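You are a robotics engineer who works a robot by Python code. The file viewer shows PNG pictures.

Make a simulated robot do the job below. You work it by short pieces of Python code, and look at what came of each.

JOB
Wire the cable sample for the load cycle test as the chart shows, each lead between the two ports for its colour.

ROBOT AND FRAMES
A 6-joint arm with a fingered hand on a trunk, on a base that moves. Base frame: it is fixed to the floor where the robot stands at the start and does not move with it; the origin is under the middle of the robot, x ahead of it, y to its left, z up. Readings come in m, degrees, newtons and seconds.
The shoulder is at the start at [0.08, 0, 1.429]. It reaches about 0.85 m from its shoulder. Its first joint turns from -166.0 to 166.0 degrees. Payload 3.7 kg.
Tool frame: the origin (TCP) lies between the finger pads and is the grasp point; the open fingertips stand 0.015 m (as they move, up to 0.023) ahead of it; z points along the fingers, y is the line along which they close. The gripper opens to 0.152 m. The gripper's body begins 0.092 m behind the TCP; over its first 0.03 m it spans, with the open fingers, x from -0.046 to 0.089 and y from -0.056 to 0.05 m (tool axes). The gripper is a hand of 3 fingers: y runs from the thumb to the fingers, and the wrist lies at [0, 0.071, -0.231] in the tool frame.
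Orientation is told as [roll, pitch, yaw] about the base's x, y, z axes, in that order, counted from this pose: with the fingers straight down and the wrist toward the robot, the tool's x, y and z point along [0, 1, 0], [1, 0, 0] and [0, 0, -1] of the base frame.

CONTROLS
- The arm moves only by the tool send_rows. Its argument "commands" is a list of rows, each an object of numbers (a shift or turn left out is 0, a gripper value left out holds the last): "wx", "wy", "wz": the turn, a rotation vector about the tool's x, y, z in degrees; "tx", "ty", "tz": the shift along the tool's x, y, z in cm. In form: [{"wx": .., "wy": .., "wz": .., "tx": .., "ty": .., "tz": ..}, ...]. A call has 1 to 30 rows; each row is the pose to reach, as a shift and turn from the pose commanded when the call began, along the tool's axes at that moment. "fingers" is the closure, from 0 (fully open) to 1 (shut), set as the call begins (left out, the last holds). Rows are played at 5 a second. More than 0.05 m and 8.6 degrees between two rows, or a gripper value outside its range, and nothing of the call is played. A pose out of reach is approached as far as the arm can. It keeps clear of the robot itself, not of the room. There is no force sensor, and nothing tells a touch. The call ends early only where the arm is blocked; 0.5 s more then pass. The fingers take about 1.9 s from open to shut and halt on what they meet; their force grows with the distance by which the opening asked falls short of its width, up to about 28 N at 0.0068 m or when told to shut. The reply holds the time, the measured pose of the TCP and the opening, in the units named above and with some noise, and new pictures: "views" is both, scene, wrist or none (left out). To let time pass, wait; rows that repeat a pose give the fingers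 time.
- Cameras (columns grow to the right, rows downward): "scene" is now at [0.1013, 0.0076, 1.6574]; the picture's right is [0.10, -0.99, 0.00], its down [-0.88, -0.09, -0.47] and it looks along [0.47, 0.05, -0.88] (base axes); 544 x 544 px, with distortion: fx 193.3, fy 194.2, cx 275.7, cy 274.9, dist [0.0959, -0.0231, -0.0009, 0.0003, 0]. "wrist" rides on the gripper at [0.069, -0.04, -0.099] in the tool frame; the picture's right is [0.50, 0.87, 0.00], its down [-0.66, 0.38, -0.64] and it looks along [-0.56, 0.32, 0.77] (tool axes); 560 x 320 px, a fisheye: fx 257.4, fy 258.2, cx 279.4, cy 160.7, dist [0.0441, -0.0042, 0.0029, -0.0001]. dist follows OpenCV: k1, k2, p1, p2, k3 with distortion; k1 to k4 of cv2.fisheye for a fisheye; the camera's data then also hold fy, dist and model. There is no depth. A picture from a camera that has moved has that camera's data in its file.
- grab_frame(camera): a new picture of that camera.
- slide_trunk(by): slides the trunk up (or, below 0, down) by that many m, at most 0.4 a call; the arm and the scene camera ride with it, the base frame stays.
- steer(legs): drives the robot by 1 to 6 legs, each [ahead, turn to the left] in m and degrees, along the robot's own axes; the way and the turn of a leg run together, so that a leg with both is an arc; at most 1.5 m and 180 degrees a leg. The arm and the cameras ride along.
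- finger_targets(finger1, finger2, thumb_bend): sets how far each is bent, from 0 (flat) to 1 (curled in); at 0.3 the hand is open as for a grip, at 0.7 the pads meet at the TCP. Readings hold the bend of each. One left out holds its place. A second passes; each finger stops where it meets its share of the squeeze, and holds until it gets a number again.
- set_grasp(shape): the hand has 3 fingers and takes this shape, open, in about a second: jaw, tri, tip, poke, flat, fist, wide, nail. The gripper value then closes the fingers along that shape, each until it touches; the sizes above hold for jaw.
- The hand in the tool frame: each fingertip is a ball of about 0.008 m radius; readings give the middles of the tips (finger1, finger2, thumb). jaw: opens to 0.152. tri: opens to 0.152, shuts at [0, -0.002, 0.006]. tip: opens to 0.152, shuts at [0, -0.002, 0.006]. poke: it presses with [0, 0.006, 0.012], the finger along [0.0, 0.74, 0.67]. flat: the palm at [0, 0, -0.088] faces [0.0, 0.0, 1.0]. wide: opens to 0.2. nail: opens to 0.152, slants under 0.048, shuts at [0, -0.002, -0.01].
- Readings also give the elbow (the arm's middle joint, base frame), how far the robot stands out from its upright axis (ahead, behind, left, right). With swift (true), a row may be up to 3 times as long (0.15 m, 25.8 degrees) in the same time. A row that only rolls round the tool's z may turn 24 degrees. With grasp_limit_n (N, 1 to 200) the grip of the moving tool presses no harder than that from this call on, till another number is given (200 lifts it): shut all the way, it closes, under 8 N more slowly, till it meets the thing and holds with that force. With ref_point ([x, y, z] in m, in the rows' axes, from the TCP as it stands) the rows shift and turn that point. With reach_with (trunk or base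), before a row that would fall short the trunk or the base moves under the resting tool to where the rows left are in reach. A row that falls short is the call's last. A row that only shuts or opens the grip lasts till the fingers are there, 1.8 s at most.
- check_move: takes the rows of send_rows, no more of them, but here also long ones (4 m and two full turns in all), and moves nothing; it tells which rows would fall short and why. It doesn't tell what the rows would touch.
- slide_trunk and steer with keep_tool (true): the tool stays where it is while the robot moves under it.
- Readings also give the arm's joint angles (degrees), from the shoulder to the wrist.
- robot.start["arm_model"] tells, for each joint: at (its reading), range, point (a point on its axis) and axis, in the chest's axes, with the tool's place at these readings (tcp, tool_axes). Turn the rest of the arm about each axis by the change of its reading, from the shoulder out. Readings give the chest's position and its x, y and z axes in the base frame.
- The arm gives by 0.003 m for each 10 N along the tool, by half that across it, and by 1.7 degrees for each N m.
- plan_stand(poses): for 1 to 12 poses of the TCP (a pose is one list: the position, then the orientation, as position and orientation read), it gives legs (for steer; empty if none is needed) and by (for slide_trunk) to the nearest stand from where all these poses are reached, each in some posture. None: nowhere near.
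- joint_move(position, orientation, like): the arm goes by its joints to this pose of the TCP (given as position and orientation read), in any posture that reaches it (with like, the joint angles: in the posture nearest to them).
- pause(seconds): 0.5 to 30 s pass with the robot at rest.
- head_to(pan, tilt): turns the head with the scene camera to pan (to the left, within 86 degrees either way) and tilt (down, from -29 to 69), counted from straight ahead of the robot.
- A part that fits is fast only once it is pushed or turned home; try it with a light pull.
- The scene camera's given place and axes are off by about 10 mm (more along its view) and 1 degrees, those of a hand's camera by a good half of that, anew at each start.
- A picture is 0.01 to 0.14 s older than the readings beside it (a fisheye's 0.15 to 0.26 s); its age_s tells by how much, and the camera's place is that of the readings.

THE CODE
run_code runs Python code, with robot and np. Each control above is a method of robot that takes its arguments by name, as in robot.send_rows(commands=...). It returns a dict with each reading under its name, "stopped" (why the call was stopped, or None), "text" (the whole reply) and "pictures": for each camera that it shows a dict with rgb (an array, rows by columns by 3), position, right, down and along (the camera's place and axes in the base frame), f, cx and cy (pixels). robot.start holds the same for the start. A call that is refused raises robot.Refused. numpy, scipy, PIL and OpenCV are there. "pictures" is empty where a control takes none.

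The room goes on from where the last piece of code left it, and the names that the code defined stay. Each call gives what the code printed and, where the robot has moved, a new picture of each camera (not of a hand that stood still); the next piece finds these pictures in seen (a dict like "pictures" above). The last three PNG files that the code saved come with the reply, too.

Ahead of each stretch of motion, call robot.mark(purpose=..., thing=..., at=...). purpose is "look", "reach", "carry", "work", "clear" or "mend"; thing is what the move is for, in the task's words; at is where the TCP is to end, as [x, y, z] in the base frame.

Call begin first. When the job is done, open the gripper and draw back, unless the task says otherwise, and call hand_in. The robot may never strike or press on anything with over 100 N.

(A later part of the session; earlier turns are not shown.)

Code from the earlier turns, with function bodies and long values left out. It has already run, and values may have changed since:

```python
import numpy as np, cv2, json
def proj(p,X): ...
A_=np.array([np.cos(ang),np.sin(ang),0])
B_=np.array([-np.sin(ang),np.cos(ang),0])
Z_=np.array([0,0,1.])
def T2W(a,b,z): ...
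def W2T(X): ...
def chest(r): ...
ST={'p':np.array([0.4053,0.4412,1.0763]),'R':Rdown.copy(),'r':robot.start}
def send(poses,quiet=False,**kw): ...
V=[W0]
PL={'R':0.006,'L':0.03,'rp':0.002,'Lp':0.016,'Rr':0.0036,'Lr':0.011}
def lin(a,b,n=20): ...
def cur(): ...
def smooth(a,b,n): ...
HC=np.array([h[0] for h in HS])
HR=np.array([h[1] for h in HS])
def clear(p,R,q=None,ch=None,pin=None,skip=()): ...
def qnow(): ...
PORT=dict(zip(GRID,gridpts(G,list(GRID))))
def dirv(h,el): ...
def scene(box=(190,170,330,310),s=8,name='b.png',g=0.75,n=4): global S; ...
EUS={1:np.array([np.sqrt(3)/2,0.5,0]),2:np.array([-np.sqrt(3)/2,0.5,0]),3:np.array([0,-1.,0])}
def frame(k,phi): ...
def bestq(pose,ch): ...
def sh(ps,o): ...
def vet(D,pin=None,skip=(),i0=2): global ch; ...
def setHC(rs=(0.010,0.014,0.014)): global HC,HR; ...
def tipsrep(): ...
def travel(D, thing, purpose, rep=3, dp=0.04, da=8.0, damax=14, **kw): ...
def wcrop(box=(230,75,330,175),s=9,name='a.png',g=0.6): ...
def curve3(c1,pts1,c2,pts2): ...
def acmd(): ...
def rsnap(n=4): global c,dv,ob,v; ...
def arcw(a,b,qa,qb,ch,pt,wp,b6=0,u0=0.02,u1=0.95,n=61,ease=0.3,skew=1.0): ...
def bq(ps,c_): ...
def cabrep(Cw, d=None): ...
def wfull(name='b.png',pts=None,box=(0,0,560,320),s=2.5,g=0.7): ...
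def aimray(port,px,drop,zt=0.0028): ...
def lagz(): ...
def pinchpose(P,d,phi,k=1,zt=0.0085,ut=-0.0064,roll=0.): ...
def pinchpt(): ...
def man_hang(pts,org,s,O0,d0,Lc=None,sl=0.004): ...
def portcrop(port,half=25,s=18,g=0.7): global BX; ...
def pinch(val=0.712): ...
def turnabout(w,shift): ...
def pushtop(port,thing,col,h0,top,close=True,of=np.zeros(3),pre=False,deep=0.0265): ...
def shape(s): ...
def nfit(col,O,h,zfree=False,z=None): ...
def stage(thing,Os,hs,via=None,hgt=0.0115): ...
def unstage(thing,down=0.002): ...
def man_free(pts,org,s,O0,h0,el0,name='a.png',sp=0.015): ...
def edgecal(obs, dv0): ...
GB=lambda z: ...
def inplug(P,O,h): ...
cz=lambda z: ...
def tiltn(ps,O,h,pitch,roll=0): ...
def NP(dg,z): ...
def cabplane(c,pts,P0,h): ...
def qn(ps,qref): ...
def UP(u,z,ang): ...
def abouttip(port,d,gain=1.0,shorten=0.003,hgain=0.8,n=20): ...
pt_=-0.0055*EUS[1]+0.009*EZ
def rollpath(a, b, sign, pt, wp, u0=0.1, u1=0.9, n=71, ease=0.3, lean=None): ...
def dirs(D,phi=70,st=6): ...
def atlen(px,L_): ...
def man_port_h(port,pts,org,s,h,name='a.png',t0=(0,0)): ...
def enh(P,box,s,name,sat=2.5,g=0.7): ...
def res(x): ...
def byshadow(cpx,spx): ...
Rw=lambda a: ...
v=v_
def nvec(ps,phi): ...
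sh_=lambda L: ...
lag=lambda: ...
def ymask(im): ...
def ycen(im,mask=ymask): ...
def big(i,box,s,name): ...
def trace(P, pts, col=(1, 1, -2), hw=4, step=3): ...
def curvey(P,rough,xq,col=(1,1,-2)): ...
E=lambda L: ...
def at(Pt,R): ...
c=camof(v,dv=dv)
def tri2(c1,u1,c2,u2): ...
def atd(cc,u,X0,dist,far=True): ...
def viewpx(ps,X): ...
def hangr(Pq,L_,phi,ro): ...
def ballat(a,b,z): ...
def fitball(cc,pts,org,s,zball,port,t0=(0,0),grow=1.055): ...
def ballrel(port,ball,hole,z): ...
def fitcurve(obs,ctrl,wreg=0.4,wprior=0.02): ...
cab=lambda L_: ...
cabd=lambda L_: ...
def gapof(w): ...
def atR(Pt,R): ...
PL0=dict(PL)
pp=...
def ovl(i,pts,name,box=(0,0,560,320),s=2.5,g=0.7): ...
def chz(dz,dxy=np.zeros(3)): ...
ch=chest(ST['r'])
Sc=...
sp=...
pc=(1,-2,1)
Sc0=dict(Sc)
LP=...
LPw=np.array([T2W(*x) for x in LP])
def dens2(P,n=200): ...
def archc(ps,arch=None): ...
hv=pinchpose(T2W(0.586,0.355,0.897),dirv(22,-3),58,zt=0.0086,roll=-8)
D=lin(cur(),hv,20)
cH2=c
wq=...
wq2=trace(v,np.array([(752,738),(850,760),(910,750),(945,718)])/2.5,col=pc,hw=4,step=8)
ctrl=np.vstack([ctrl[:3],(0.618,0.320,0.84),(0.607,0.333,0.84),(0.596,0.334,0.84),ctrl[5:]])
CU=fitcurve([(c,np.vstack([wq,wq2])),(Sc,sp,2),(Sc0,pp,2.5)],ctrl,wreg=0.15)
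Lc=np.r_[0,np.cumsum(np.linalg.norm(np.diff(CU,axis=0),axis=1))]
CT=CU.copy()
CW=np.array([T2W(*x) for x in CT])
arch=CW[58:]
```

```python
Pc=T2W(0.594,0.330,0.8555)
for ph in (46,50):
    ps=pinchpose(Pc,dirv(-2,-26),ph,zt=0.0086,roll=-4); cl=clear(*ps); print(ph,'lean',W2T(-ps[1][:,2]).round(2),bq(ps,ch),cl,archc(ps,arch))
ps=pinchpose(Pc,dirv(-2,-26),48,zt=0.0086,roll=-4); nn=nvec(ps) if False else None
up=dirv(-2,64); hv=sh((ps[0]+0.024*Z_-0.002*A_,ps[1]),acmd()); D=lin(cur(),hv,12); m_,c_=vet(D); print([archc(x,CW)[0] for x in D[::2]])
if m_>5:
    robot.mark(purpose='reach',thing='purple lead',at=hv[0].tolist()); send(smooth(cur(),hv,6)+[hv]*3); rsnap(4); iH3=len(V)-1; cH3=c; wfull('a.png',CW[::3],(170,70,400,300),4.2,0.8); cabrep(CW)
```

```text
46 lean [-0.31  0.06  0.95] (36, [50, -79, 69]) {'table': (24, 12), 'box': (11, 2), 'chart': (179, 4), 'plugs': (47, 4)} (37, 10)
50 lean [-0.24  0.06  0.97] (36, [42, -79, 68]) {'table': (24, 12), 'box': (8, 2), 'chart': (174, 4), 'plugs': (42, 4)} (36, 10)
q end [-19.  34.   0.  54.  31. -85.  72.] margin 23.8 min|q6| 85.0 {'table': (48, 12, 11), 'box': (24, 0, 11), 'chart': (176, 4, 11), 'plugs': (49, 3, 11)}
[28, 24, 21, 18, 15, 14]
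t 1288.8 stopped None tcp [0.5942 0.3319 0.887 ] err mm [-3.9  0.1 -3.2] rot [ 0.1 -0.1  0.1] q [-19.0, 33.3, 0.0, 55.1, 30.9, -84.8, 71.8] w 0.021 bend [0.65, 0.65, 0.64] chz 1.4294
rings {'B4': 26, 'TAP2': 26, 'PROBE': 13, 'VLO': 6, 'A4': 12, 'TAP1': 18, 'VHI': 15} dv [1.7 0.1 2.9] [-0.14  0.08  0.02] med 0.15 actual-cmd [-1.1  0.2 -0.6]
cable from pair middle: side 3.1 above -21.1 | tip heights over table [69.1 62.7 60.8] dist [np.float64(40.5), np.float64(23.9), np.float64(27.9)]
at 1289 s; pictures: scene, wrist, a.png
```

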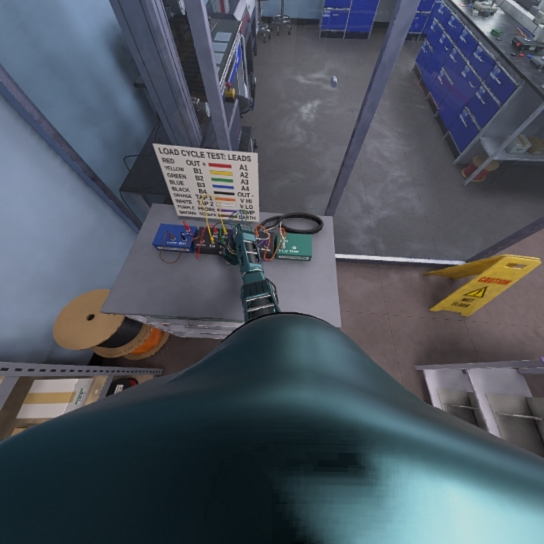

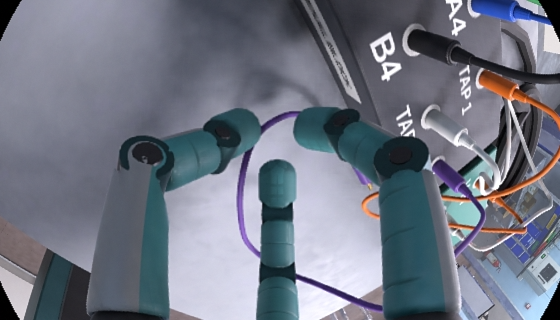

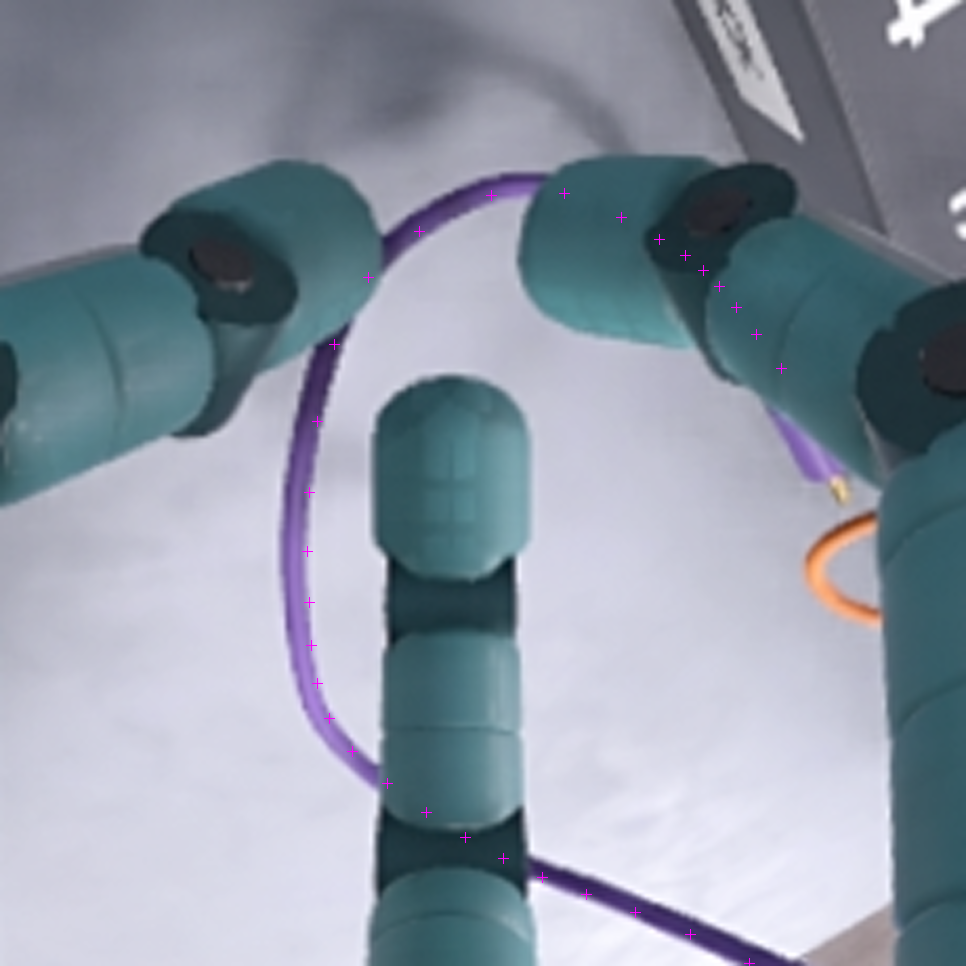

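```python
f_=lambda P:np.array(P)/4.2+(170,70)-0.4
w3a=trace(v,f_([(395,243),(440,208),(490,187),(530,184)]),col=pc,hw=5,step=4); w3b=trace(v,f_([(325,360),(305,450),(293,550),(300,660),(325,725),(365,768)]),col=pc,hw=6,step=7)
CT=fitcurve([(cH2,np.vstack([wq,wq2])),(c,np.vstack([w3a,w3b])),(Sc,sp,1.5),(Sc0,pp,2)],ctrl,wreg=0.15); CW=np.array([T2W(*x) for x in CT]); Lc=np.r_[0,np.cumsum(np.linalg.norm(np.diff(CW,axis=0),axis=1))]
for i in range(22,44,2): t=CT[i-1]-CT[i+1]; print(i,round(Lc[i],3),CT[i].round(4),round(np.degrees(np.arctan2(t[1],t[0]))),round(np.degrees(np.arcsin(t[2]/np.linalg.norm(t)))))
cabrep(CW); wfull('a.png',CW[::2],(210,90,330,210),8,0.8)
```

```text
rms 0.27
22 0.079 [0.6277 0.305  0.8358] -64 -17
24 0.089 [0.6228 0.3137 0.839 ] -56 -19
26 0.1 [0.6162 0.3212 0.8428] -40 -22
28 0.111 [0.6079 0.3263 0.847 ] -25 -25
30 0.121 [0.5996 0.3293 0.8516] -15 -31
32 0.129 [0.5928 0.3306 0.8564] -3 -37
34 0.136 [0.587  0.3298 0.8605] 18 -30
36 0.144 [0.5809 0.3269 0.8636] 32 -20
38 0.152 [0.5748 0.3223 0.8658] 41 -12
40 0.16 [0.569  0.3167 0.8671] 46 -8
42 0.168 [0.5636 0.3107 0.868 ] 50 -5
cable from pair middle: side 3.0 above -20.0 | tip heights over table [69.1 62.7 60.8] dist [np.float64(40.5), np.float64(23.1), np.float64(27.1)]
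at 1289 s; pictures: a.png
```

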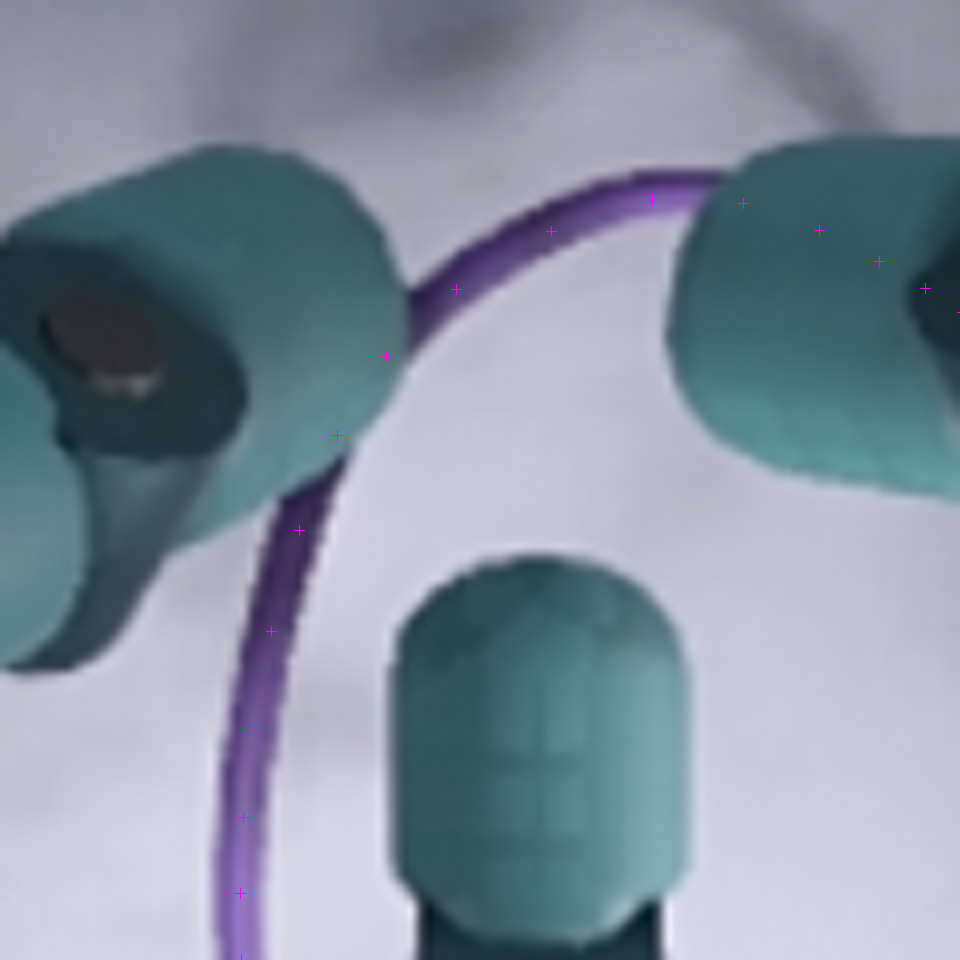

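```python
def fingc(ps,Cw):
    C=ps[0]+HC[:18]@ps[1].T; Dn=dens2(Cw,400); dd=np.linalg.norm(C[:,None]-Dn[None],axis=2).min(1)-HR[:18]-0.002; return (dd.reshape(3,6)[:,:4]*1000).round().astype(int).tolist()
for i,h_ in ((31,-5),(32,0),(32,10),(33,10),(33,18),(34,20)):
    for ro in (0,-10):
        ps=pinchpose(CW[i],dirv(h_,-30),47,zt=0.0086,roll=ro); cl=clear(*ps); print(i,h_,ro,bq(ps,ch),cl['box'],archc(ps,CW[58:]),fingc(ps,CW))
```

```text
31 -5 0 (38, [42, -77, 70]) (6, 2) (29, 18) [[7, 17, 27, 44], [7, 7, 6, 7], [7, 13, 21, 33]]
31 -5 -10 (30, [32, -76, 70]) (5, 2) (39, 10) [[8, 18, 28, 45], [7, 8, 8, 12], [7, 13, 22, 33]]
32 0 0 (35, [42, -80, 66]) (9, 2) (30, 18) [[8, 18, 28, 45], [7, 6, 6, 9], [7, 13, 22, 34]]
32 0 -10 (32, [34, -80, 66]) (9, 2) (36, 10) [[8, 19, 29, 46], [7, 7, 8, 14], [7, 13, 22, 35]]
32 10 0 (32, [34, -83, 55]) (10, 2) (26, 18) [[9, 19, 29, 46], [7, 10, 12, 16], [7, 12, 21, 33]]
32 10 -10 (28, [30, -82, 56]) (11, 2) (32, 10) [[10, 20, 30, 46], [7, 10, 13, 19], [7, 12, 21, 33]]
33 10 0 (30, [38, -85, 56]) (13, 2) (27, 11) [[9, 19, 30, 46], [7, 8, 10, 15], [7, 13, 22, 35]]
33 10 -10 (30, [34, -85, 57]) (15, 2) (31, 10) [[10, 20, 31, 46], [7, 9, 12, 19], [7, 13, 22, 35]]
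33 18 0 (28, [30, -86, 48]) (15, 2) (22, 11) [[10, 20, 30, 46], [7, 11, 14, 20], [7, 12, 21, 33]]
33 18 -10 (29, [31, -86, 49]) (17, 2) (29, 10) [[11, 21, 31, 46], [7, 11, 16, 23], [7, 12, 21, 33]]
34 20 0 (27, [33, -88, 47]) (18, 2) (21, 11) [[10, 20, 30, 46], [7, 10, 14, 20], [7, 13, 22, 34]]
34 20 -10 (26, [34, -89, 48]) (21, 2) (27, 10) [[10, 20, 31, 46], [7, 10, 15, 24], [7, 13, 22, 34]]
at 1289 s; pictures: none, as the robot has not moved
```

```python
Pc=(CW[32]+CW[33])/2; off=acmd(); tg=sh(pinchpose(Pc,dirv(5,-30),47,zt=0.0086,roll=-4),off); vet(lin(cur(),tg,6))
robot.mark(purpose='reach',thing='purple lead',at=tg[0].tolist()); send(smooth(cur(),tg,5)+[tg]*3); rsnap(4); cabrep(CW); wfull('a.png',CW[::2],(215,100,325,210),9,0.8)
print(curvey(v,[(258,162),(267,155.5),(276,148.5)],267,pc))
```

```text
q end [-18.  40.   0.  38.  32. -83.  61.] margin 30.1 min|q6| 83.0 {'table': (26, 12, 5), 'box': (11, 2, 5), 'chart': (176, 4, 2), 'plugs': (43, 4, 5)}
t 1290.5 stopped None tcp [0.5927 0.3314 0.8647] err mm [-4.  -0.1 -3.1] rot [-0.  -0.2  0.1] q [-18.1, 39.2, 0.0, 39.4, 31.7, -82.9, 61.3] w 0.021 bend [0.65, 0.65, 0.64] chz 1.4294
rings {'B4': 26, 'TAP2': 20, 'PROBE': 11, 'A4': 23, 'TAP1': 18, 'VHI': 3} dv [ 3.2 -0.4  1. ] [-0.14 -0.02  0.02] med 0.16 actual-cmd [-0.5 -1.4 -0.3]
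cable from pair middle: side -1.3 above 0.0 | tip heights over table [46.  41.  39.1] dist [np.float64(21.1), np.float64(17.2), np.float64(14.9)]
149.83932013568045
at 1291 s; pictures: scene, wrist, a.png
```

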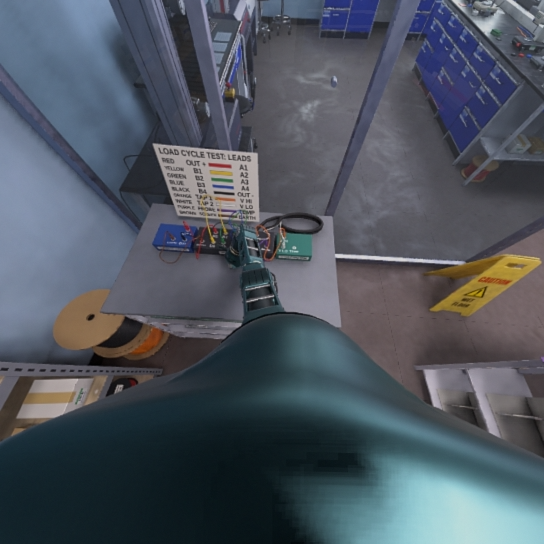

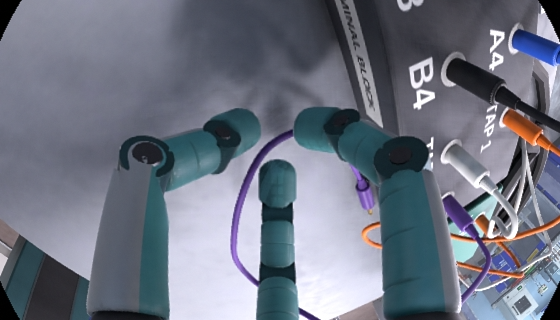

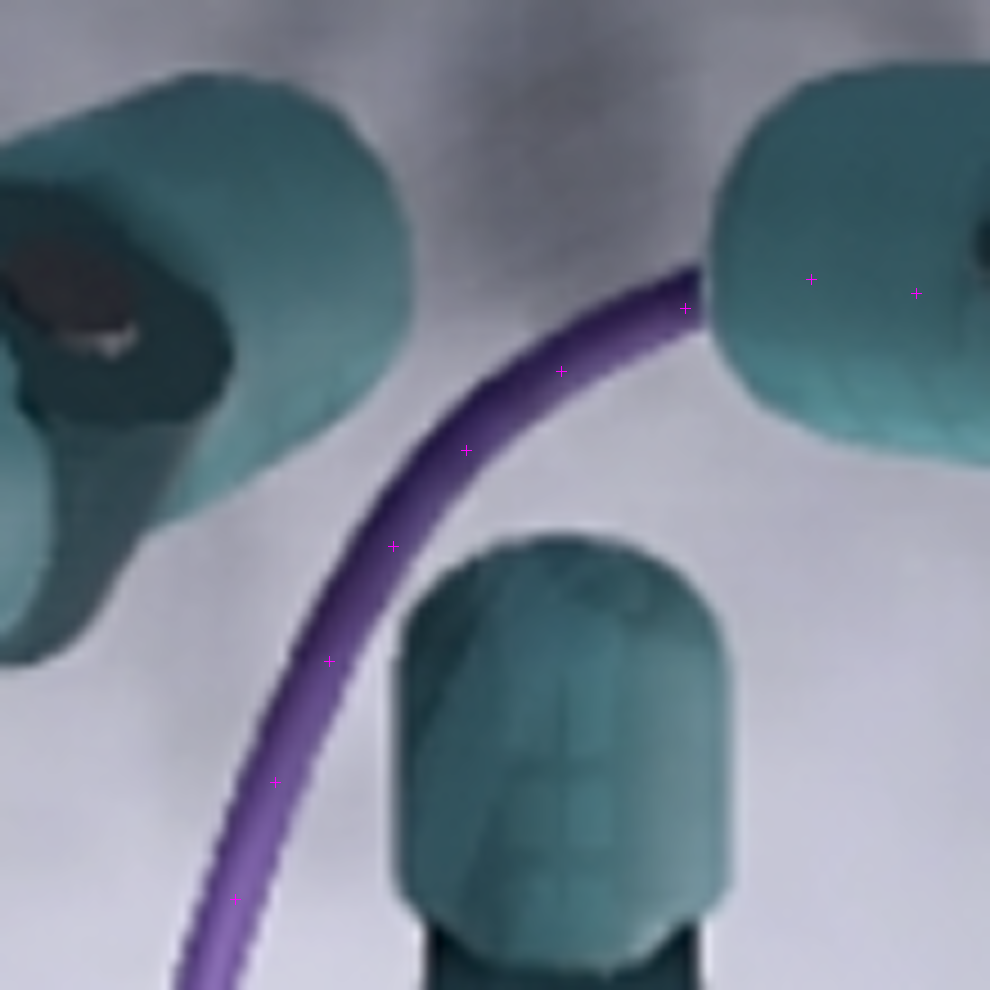

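```python
sv,ab_,nn=cabrep(CW); p0,R0_=cur(); tg=(p0+sv-0.0011*nn,R0_); print((W2T(tg[0]-p0)*1000).round(1))
robot.mark(purpose='reach',thing='purple lead',at=tg[0].tolist()); send([tg]*3); rsnap(3); yy=curvey(v,[(258,164),(267,153),(276,145.5)],267,pc); print(yy)
if 151.5<yy<156:
    print(pinch()); rsnap(3)
wfull('a.png',None,(215,100,325,210),9,0.8)
```

```text
cable from pair middle: side -1.3 above 0.0 | tip heights over table [46.  41.  39.1] dist [np.float64(21.1), np.float64(17.2), np.float64(14.9)]
[-0.9  1.1 -0.9]
t 1291.2 stopped None tcp [0.593  0.3326 0.864 ] err mm [-2.9  0.  -2.9] rot [-0.  -0.2  0.1] q [-18.3, 39.4, 0.0, 39.0, 31.8, -82.6, 61.4] w 0.021 bend [0.65, 0.65, 0.64] chz 1.4294
rings {'B4': 26, 'TAP2': 20, 'PROBE': 8, 'A4': 23, 'TAP1': 17} dv [2.6 0.1 2.5] [-0.   -0.01  0.01] med 0.12 actual-cmd [ 0.4 -0.   0.9]
154.01420501006245
t 1292.1 stopped None tcp [0.5929 0.3323 0.8639] err mm [-2.9 -0.3 -3. ] rot [-0.  -0.2  0.1] q [-18.3, 39.4, 0.0, 39.0, 31.8, -82.6, 61.4] w 0.0093 bend [0.65, 0.68, 0.7] chz 1.4294
tips r,z [(0.019, 0.0062), (0.0106, 0.0073), (0.0089, 0.0059)]
tips [[16.8, 8.8, 6.2], [-9.2, 5.2, 7.3], [-0.4, -8.9, 5.9]] gap 16.7
0.016679628293220446
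rings {'B4': 26, 'TAP2': 19, 'PROBE': 6, 'A4': 24, 'TAP1': 17} dv [2.5 0.4 2.6] [-0.01  0.01  0.02] med 0.13 actual-cmd [ 0.1 -0.   0.8]
at 1292 s; pictures: scene, wrist, a.png
```

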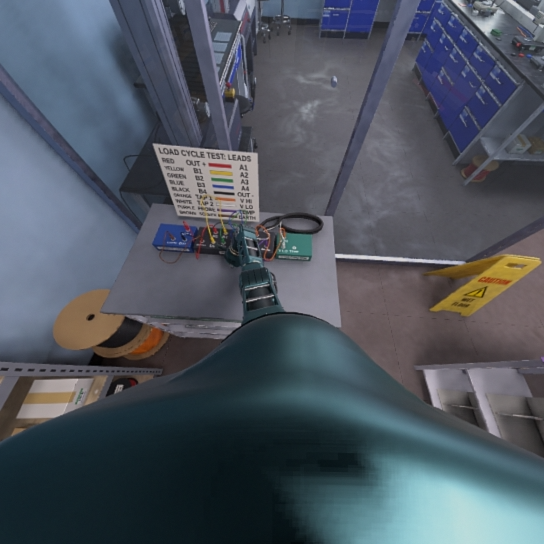

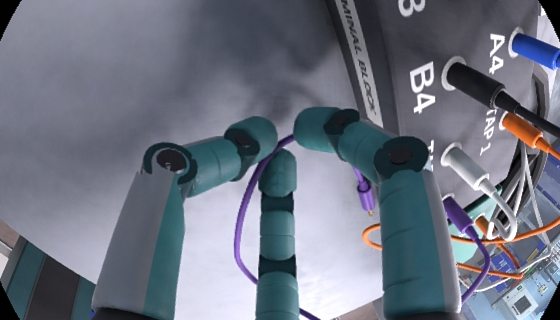

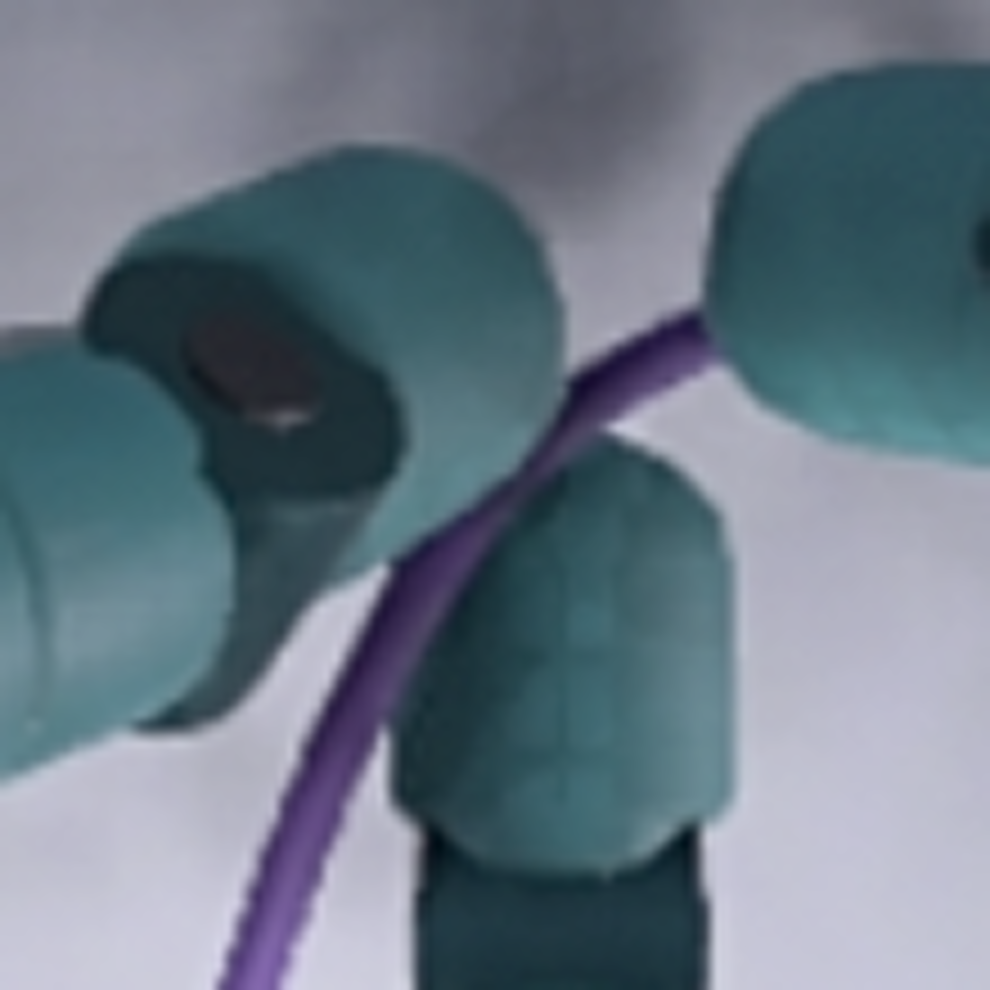

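```python
LL=195; ch=chest(ST['r']); qa=qnow()
end=hangr(PORT['TEMP']+0.178*Z_-0.004*A_,LL,54,-6); qb,m=bestq(end,ch); print(qa,qb.round(),m)
wp=[(0.575,0.342,0.92),(0.555,0.325,1.01),(0.535,0.245,1.06),(0.565,0.14,1.075),(0.64,0.09,1.072)]
for b6 in (0,-12):
    D=arcw(cur(),end,qa,qb,ch,pt_,wp,b6=b6,u0=0.06); setHC(); vet(D)
    for i in range(0,61,5):
        p,R=D[i]; P=W2T(p+R@pt_); Fr=R@frame(1,54); dd=W2T(Fr[:,2]); e=W2T(R@EUS[1]); to=W2T(PORT['PROBE'])-P
        print(i,P.round(3),'cable dir',round(np.degrees(np.arctan2(dd[1],dd[0]))),round(np.degrees(np.arcsin(dd[2]))),'f1 head',round(np.degrees(np.arctan2(e[1],e[0]))%360),'to PROBE',round(np.degrees(np.arctan2(to[1],to[0]))),round(np.linalg.norm(to+[0,0,0.038]),3))
```

```text
[-18.3  39.4   0.   39.   31.8 -82.6  61.4] [   5.   11.    0.   98.  -30.  -30. -111.] 49.38477358734262
q end [   5.   11.    0.   98.  -30.  -30. -111.] margin 13.2 min|q6| 30.0 {'table': (42, 12, 2), 'box': (29, 2, 2), 'chart': (185, 21, 2), 'plugs': (56, 4, 2)}
0 [0.593 0.332 0.857] cable dir 6 -23 f1 head 8 to PROBE -45 0.162
5 [0.581 0.339 0.898] cable dir 7 -20 f1 head 10 to PROBE -44 0.167
10 [0.571 0.343 0.94 ] cable dir 15 -7 f1 head 21 to PROBE -43 0.179
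15 [0.562 0.337 0.983] cable dir 26 5 f1 head 39 to PROBE -40 0.193
20 [0.552 0.318 1.02 ] cable dir 41 13 f1 head 65 to PROBE -33 0.207
25 [0.541 0.284 1.045] cable dir 58 13 f1 head 90 to PROBE -21 0.217
30 [0.535 0.242 1.061] cable dir 73 5 f1 head 108 to PROBE -7 0.224
35 [0.538 0.199 1.069] cable dir 83 -11 f1 head 119 to PROBE 9 0.228
40 [0.553 0.158 1.074] cable dir 89 -31 f1 head 129 to PROBE 24 0.228
45 [0.581 0.123 1.076] cable dir 91 -51 f1 head 144 to PROBE 40 0.227
50 [0.617 0.099 1.076] cable dir 90 -71 f1 head 167 to PROBE 56 0.222
55 [0.657 0.086 1.067] cable dir 27 -89 f1 head 194 to PROBE 73 0.212
60 [0.698 0.083 1.051] cable dir -75 -84 f1 head 203 to PROBE 89 0.198
q end [   5.   11.    0.   98.  -30.  -30. -111.] margin 1.7 min|q6| 30.0 {'table': (42, 12, 2), 'box': (29, 2, 2), 'chart': (185, 21, 2), 'plugs': (56, 4, 2)}
0 [0.593 0.332 0.857] cable dir 6 -23 f1 head 8 to PROBE -45 0.162
5 [0.581 0.339 0.898] cable dir 8 -20 f1 head 10 to PROBE -44 0.167
10 [0.571 0.343 0.94 ] cable dir 17 -10 f1 head 22 to PROBE -43 0.179
15 [0.562 0.337 0.983] cable dir 28 -1 f1 head 39 to PROBE -40 0.193
20 [0.552 0.318 1.02 ] cable dir 42 5 f1 head 62 to PROBE -33 0.207
25 [0.541 0.284 1.045] cable dir 58 6 f1 head 85 to PROBE -21 0.217
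30 [0.535 0.242 1.061] cable dir 73 0 f1 head 104 to PROBE -7 0.224
35 [0.538 0.199 1.069] cable dir 85 -13 f1 head 118 to PROBE 9 0.228
40 [0.553 0.158 1.074] cable dir 93 -30 f1 head 130 to PROBE 24 0.228
45 [0.581 0.123 1.076] cable dir 97 -50 f1 head 144 to PROBE 40 0.227
50 [0.617 0.099 1.076] cable dir 99 -70 f1 head 166 to PROBE 56 0.222
55 [0.657 0.086 1.067] cable dir 68 -89 f1 head 193 to PROBE 73 0.212
60 [0.698 0.083 1.051] cable dir -75 -84 f1 head 203 to PROBE 89 0.198
at 1292 s; pictures: none, as the robot has not moved
```

```python
wp=[(0.573,0.345,0.92),(0.545,0.33,1.005),(0.52,0.245,1.05),(0.555,0.135,1.07),(0.635,0.088,1.072)]
D=arcw(cur(),end,qa,qb,ch,pt_,wp,b6=-8,u0=0.06); m_,c_=vet(D); DP=D
if m_>3:
    travel(DP[:21],'purple lead to TEMP','carry',dp=0.016,da=6); tipsrep(); rsnap(3); wfull('a.png'); scene((215,205,330,305),10,'b.png',0.75,5)
```

```text
q end [   5.   11.    0.   98.  -30.  -30. -111.] margin 5.8 min|q6| 30.0 {'table': (42, 12, 2), 'box': (29, 2, 2), 'chart': (186, 21, 2), 'plugs': (57, 4, 2)}
t 1295.4 stopped None tcp [0.5299 0.32   1.024 ] err mm [-3.6 -0.2 -3.3] rot [0.  0.  0.2] q [-25.1, 8.0, 0.0, 117.4, 11.2, -108.9, 33.7] w 0.0093 bend [0.65, 0.68, 0.7] chz 1.4294
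tips [[16.8, 8.8, 6.2], [-9.2, 5.2, 7.3], [-0.4, -8.9, 5.9]] gap 16.7
rings {'B3': 15, 'B4': 26, 'TAP2': 7, 'VLO': 6, 'A3': 13, 'A4': 14, 'TAP1': 18} dv [-1.2  3.5  4.6] [-0.98  1.1  -0.21] med 0.36 actual-cmd [-4.7  2.5  3.5]
at 1296 s; pictures: scene, wrist, a.png, b.png
```

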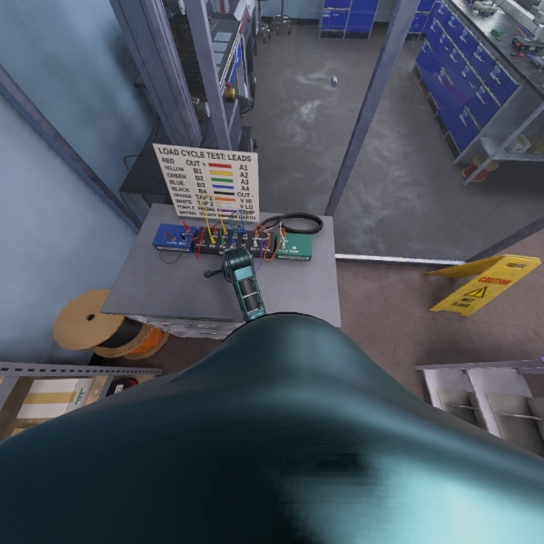

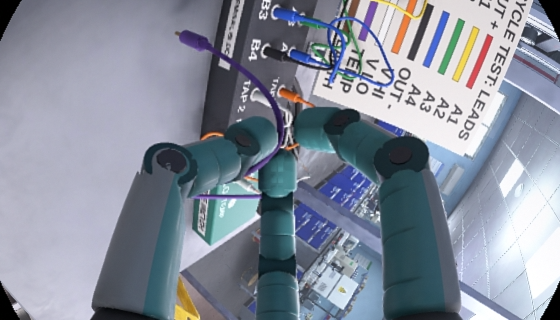

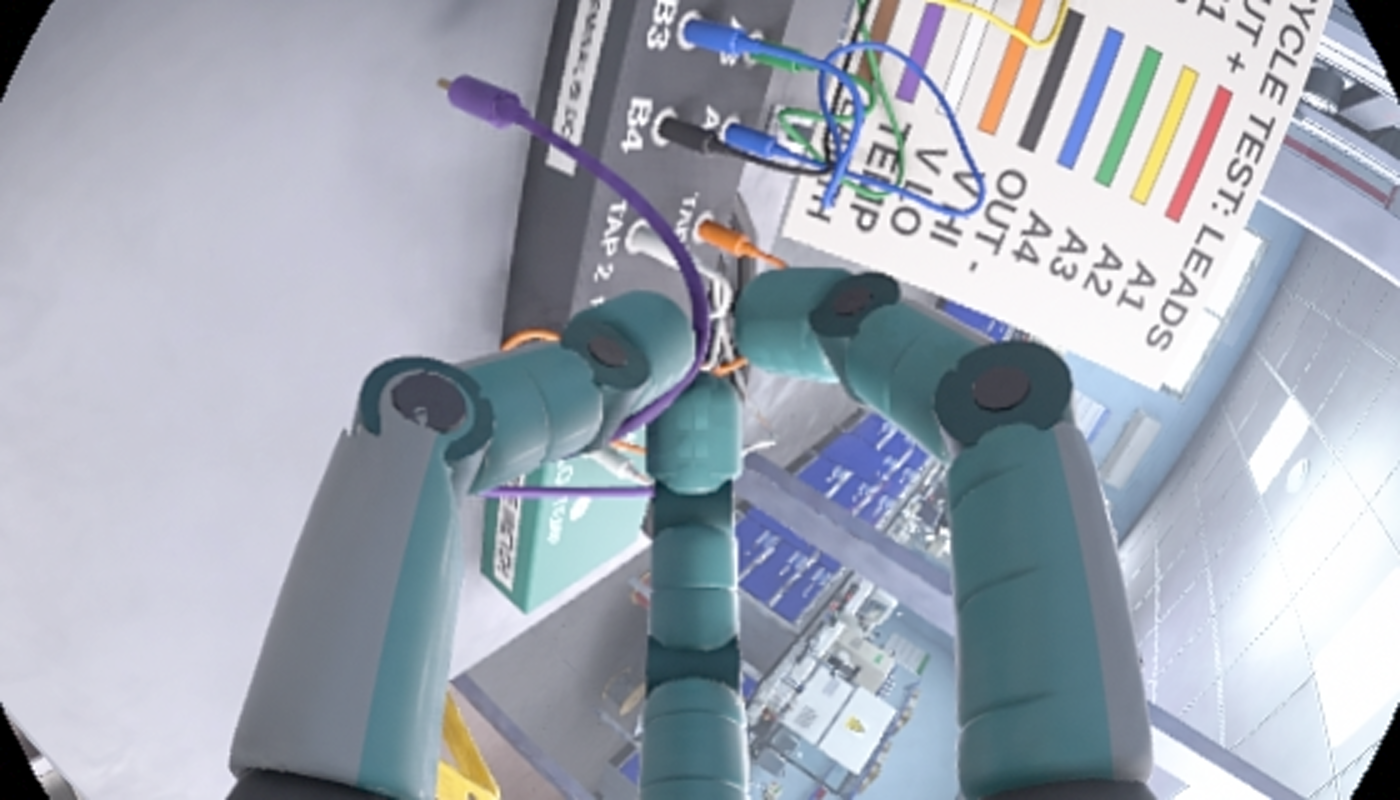

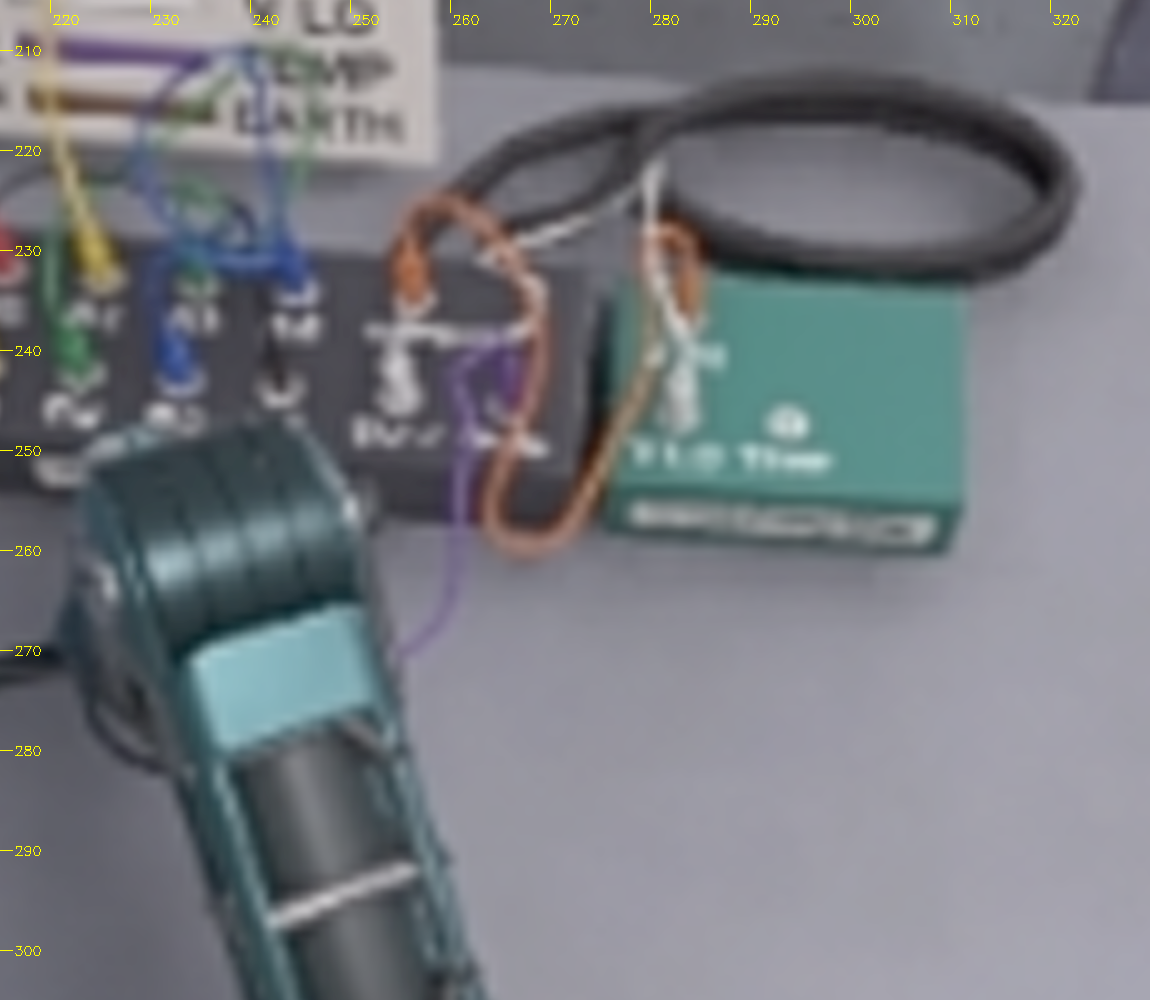

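```python
qa=qnow(); end=hangr(PORT['TEMP']+0.207*Z_-0.004*A_-0.003*B_,LL,54,-6); qb,m=bestq(end,ch); print(qb.round(),m)
wp=[(0.515,0.245,1.045),(0.545,0.135,1.075),(0.63,0.085,1.09)]
D=arcw(cur(),end,qa,qb,ch,pt_,wp,b6=-8,u0=0.0,u1=0.95,ease=0.15); m_,c_=vet(D); dirs(D,54)
if m_>3:
    travel(D,'purple lead to TEMP','carry',dp=0.025,da=7.5,rep=6); tipsrep(); rsnap(4); wfull('a.png'); scene((240,190,340,290),10,'b.png',0.75,5)
```

```text
[   6.   12.    0.  102.  -24.  -35. -117.] 44.62150024727667
q end [   6.   12.    0.  102.  -24.  -35. -117.] margin 5.8 min|q6| 35.0 {'table': (180, 14, 2), 'box': (178, 2, 60), 'chart': (204, 8, 60), 'plugs': (154, 2, 60)}
0 [0.538 0.318 1.018] dir 42 8
6 [0.525 0.286 1.031] dir 51 10
12 [0.516 0.252 1.043] dir 61 10
18 [0.514 0.216 1.053] dir 72 5
24 [0.521 0.181 1.063] dir 81 -3
30 [0.536 0.147 1.071] dir 88 -16
36 [0.56 0.12 1.08] dir 92 -31
42 [0.591 0.099 1.087] dir 95 -49
48 [0.625 0.086 1.09 ] dir 95 -68
54 [0.661 0.081 1.087] dir 82 -87
60 [0.698 0.08  1.08 ] dir -75 -84
t 1302.2 stopped None tcp [0.6857 0.0784 1.0774] err mm [-2.   1.3 -3.5] rot [ 0.2 -0.4  0.2] q [6.0, 11.7, 0.0, 102.1, -24.7, -33.7, -116.5] w 0.0092 bend [0.65, 0.68, 0.7] chz 1.4294
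tips [[16.8, 8.8, 6.2], [-9.2, 5.2, 7.3], [-0.4, -8.9, 5.9]] gap 16.7
rings {'PROBE': 22, 'VLO': 28, 'TEMP': 36, 'VHI': 15} dv [ 0.4 -0.7  1.5] [0.07 0.03 0.11] med 0.1 actual-cmd [-1.6  0.2 -2.6]
at 1303 s; pictures: scene, wrist, a.png, b.png
```

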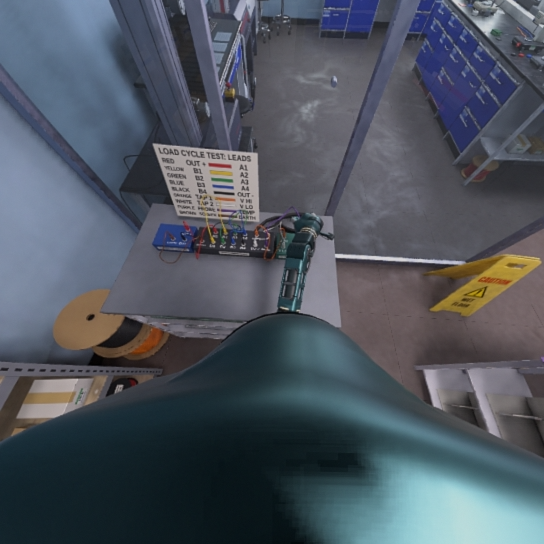

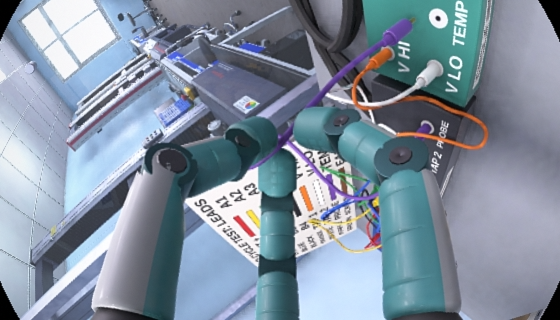

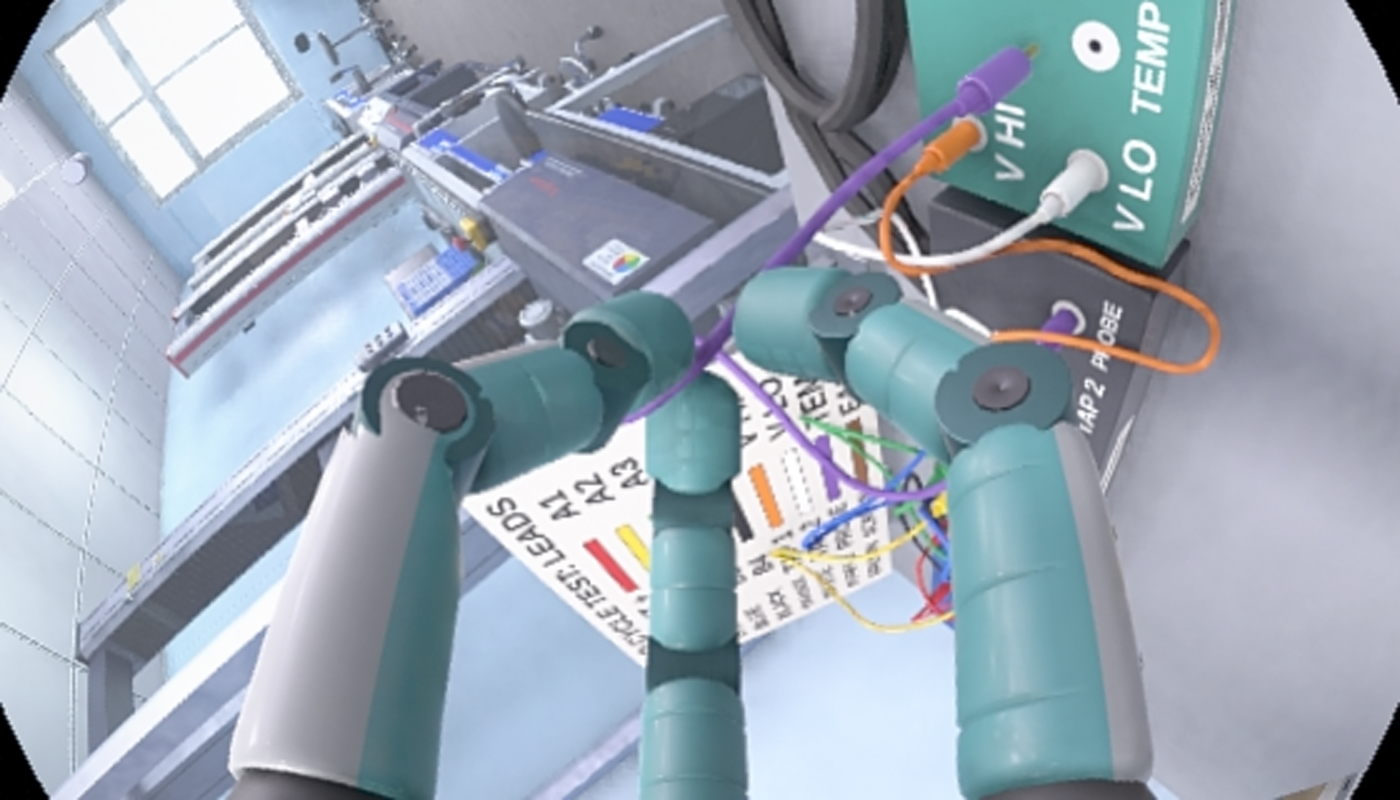

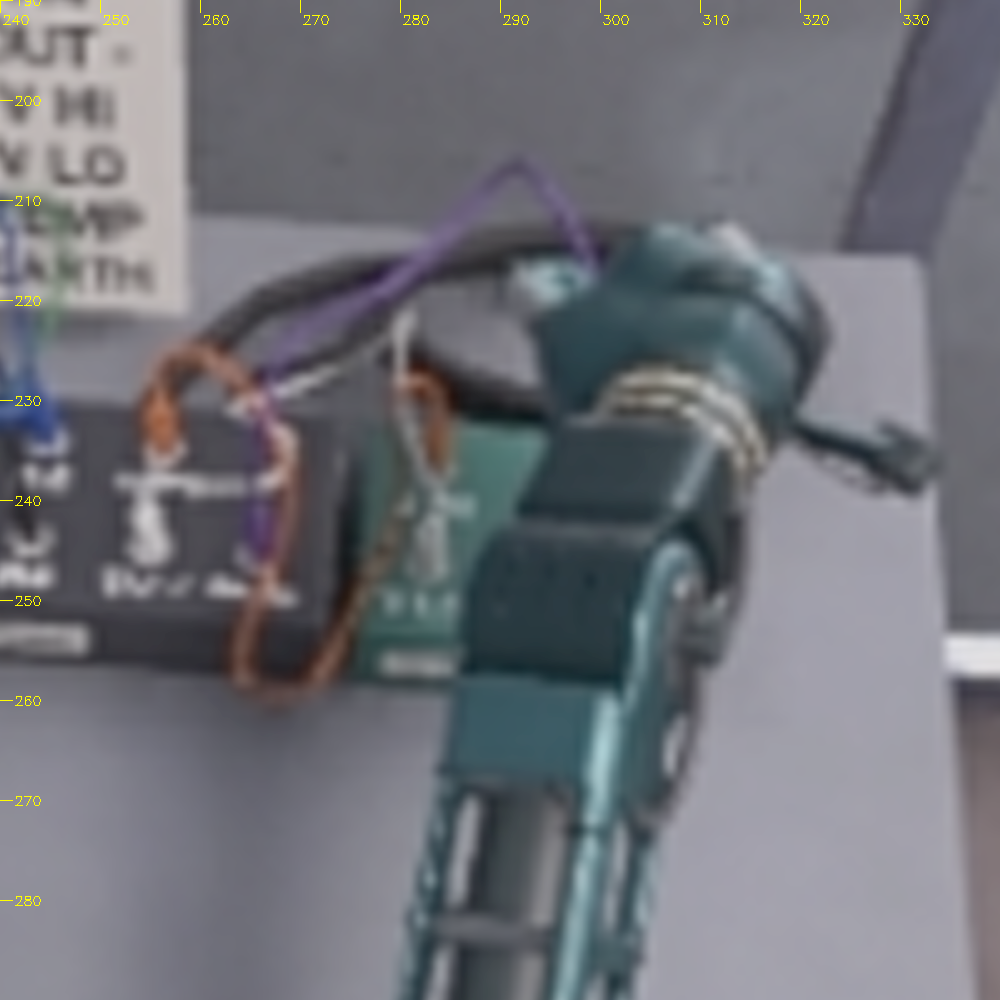

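```python
rsnap(6); BX=(375,0); wcrop((375,0,455,56),15,'a.png',0.9); print(proj(c,PORT['TEMP']))
```

```text
rings {'PROBE': 22, 'VLO': 28, 'TEMP': 36, 'VHI': 15} dv [ 0.4 -0.7  1.5] [0.07 0.03 0.11] med 0.1 actual-cmd [-1.6  0.2 -2.6]
[[437.7303  17.9946]]
at 1303 s; pictures: a.png
```

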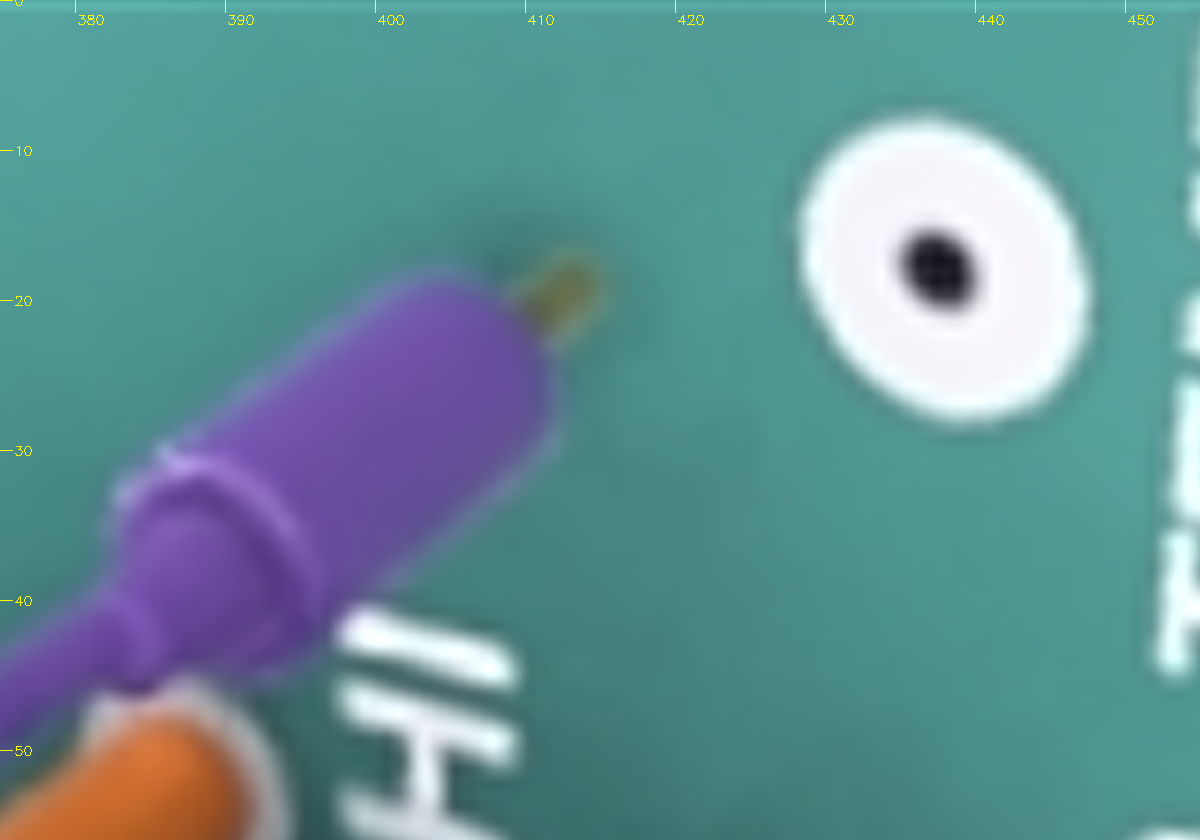

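```python
ptsH={'side':[(230,412),(350,315),(400,570),(510,482)],'front':[(440,266),(500,296),(548,355),(558,415)],'back':[(110,530),(135,480),(200,457),(265,490),(318,590),(250,682)],'pin':[(535,283),(575,328)],'apex':[(595,268)]}
PL['R']=PL0['R']*1.055
O0=atlen((404.5,25.5),0.16)
O,d=man_hang(ptsH,BX,15,O0,-Z_,None)
O2,d2=man_hang(ptsH,BX,15,O0,-Z_,0.160,0.003)
PL.update(PL0)
for O_,d_ in ((O,d),(O2,d2)):
    Bl=O_+0.0162*d_; print('ball',proj(c,Bl).round(1),(W2T(Bl-PORT['TEMP'])*1000).round(1),'drop',round(pinchpt()[2]-Bl[2],4))
```

```text
manfit [ 4.9  1.4 -8.2  2.7 -3.2] sd [1.8 0.4 2.6 1.2 1. ] rms 0.23
O [0.7165 0.0812 0.9102] from pinch [ 0.0203  0.0012 -0.1674] 0.1686 tilt [ 1.6 -1.9]
manfit [ 2.4  0.9 -4.6  3.9 -2.4] sd [1.3 0.3 1.9 1.  0.9] rms 0.27
O [0.7146 0.0796 0.9138] from pinch [ 0.0184 -0.0004 -0.1637] 0.1648 tilt [ 2.2 -1.4]
ball [[413.5  19. ]] [15.1 -2.  20.9] drop 0.1835
ball [[413.4  19.1]] [13.4 -3.5 24.6] drop 0.1799
at 1303 s; pictures: a.png
```

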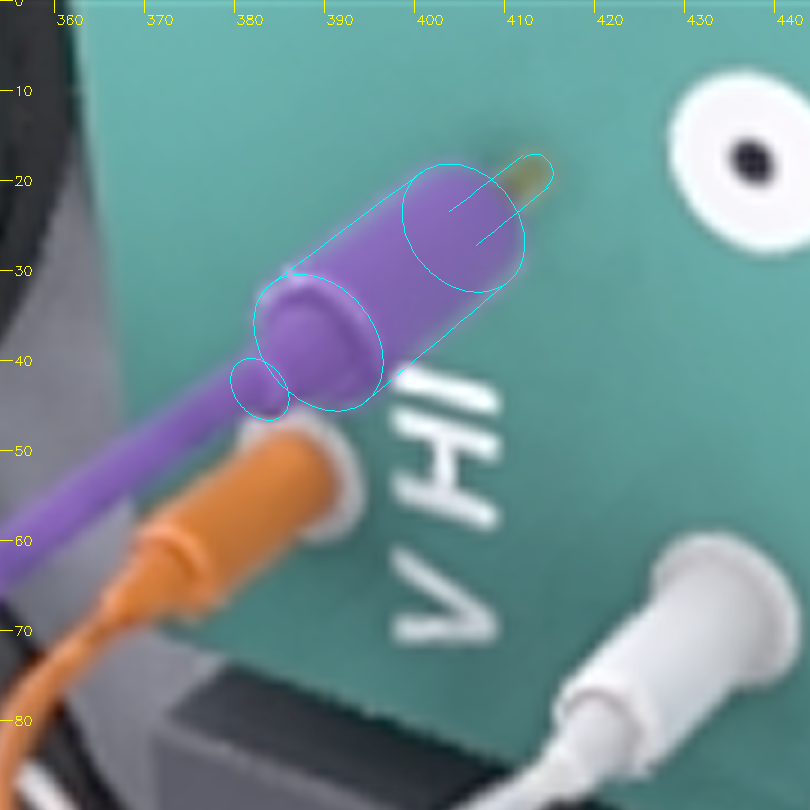

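```python
Fr_,s0=aimray('TEMP',(413.4,19.0),0.182,zt=0.0024); robot.mark(purpose='carry',thing='purple lead to TEMP',at=Fr_(0.012)[0].tolist()); send(smooth(cur(),Fr_(0.012),8)+[Fr_(0.012)]*7); rsnap(5); portcrop('TEMP',g=0.9)
print(proj(c,np.array([PORT['TEMP']+z*Z_ for z in (0,0.001,0.002,0.0028,0.005)])).round(1))
```

```text
ball rel port [16.1 -1.2 19.2] off the line [-19.3  -1.5 -10.6] ray [ 0.43  0.36 -0.83] s0 7.4
t 1305.8 stopped None tcp [0.6645 0.0743 1.0717] err mm [-1.9  0.3 -2.3] rot [ 0.2 -0.4  0.2] q [7.2, 8.0, 0.0, 105.8, -22.8, -33.3, -118.3] w 0.0092 bend [0.65, 0.68, 0.7] chz 1.4294
rings {'PROBE': 21, 'VLO': 28, 'TEMP': 29, 'VHI': 14} dv [ 0.6 -0.6  0.1] [0.05 0.04 0.08] med 0.11 actual-cmd [-2.7 -0.9 -0.9]
(386, 0) port px [414.4  18.7]
[[414.4  18.7]
 [414.   19. ]
 [413.5  19.3]
 [413.1  19.6]
 [412.1  20.3]]
at 1306 s; pictures: scene, wrist, a.png
```

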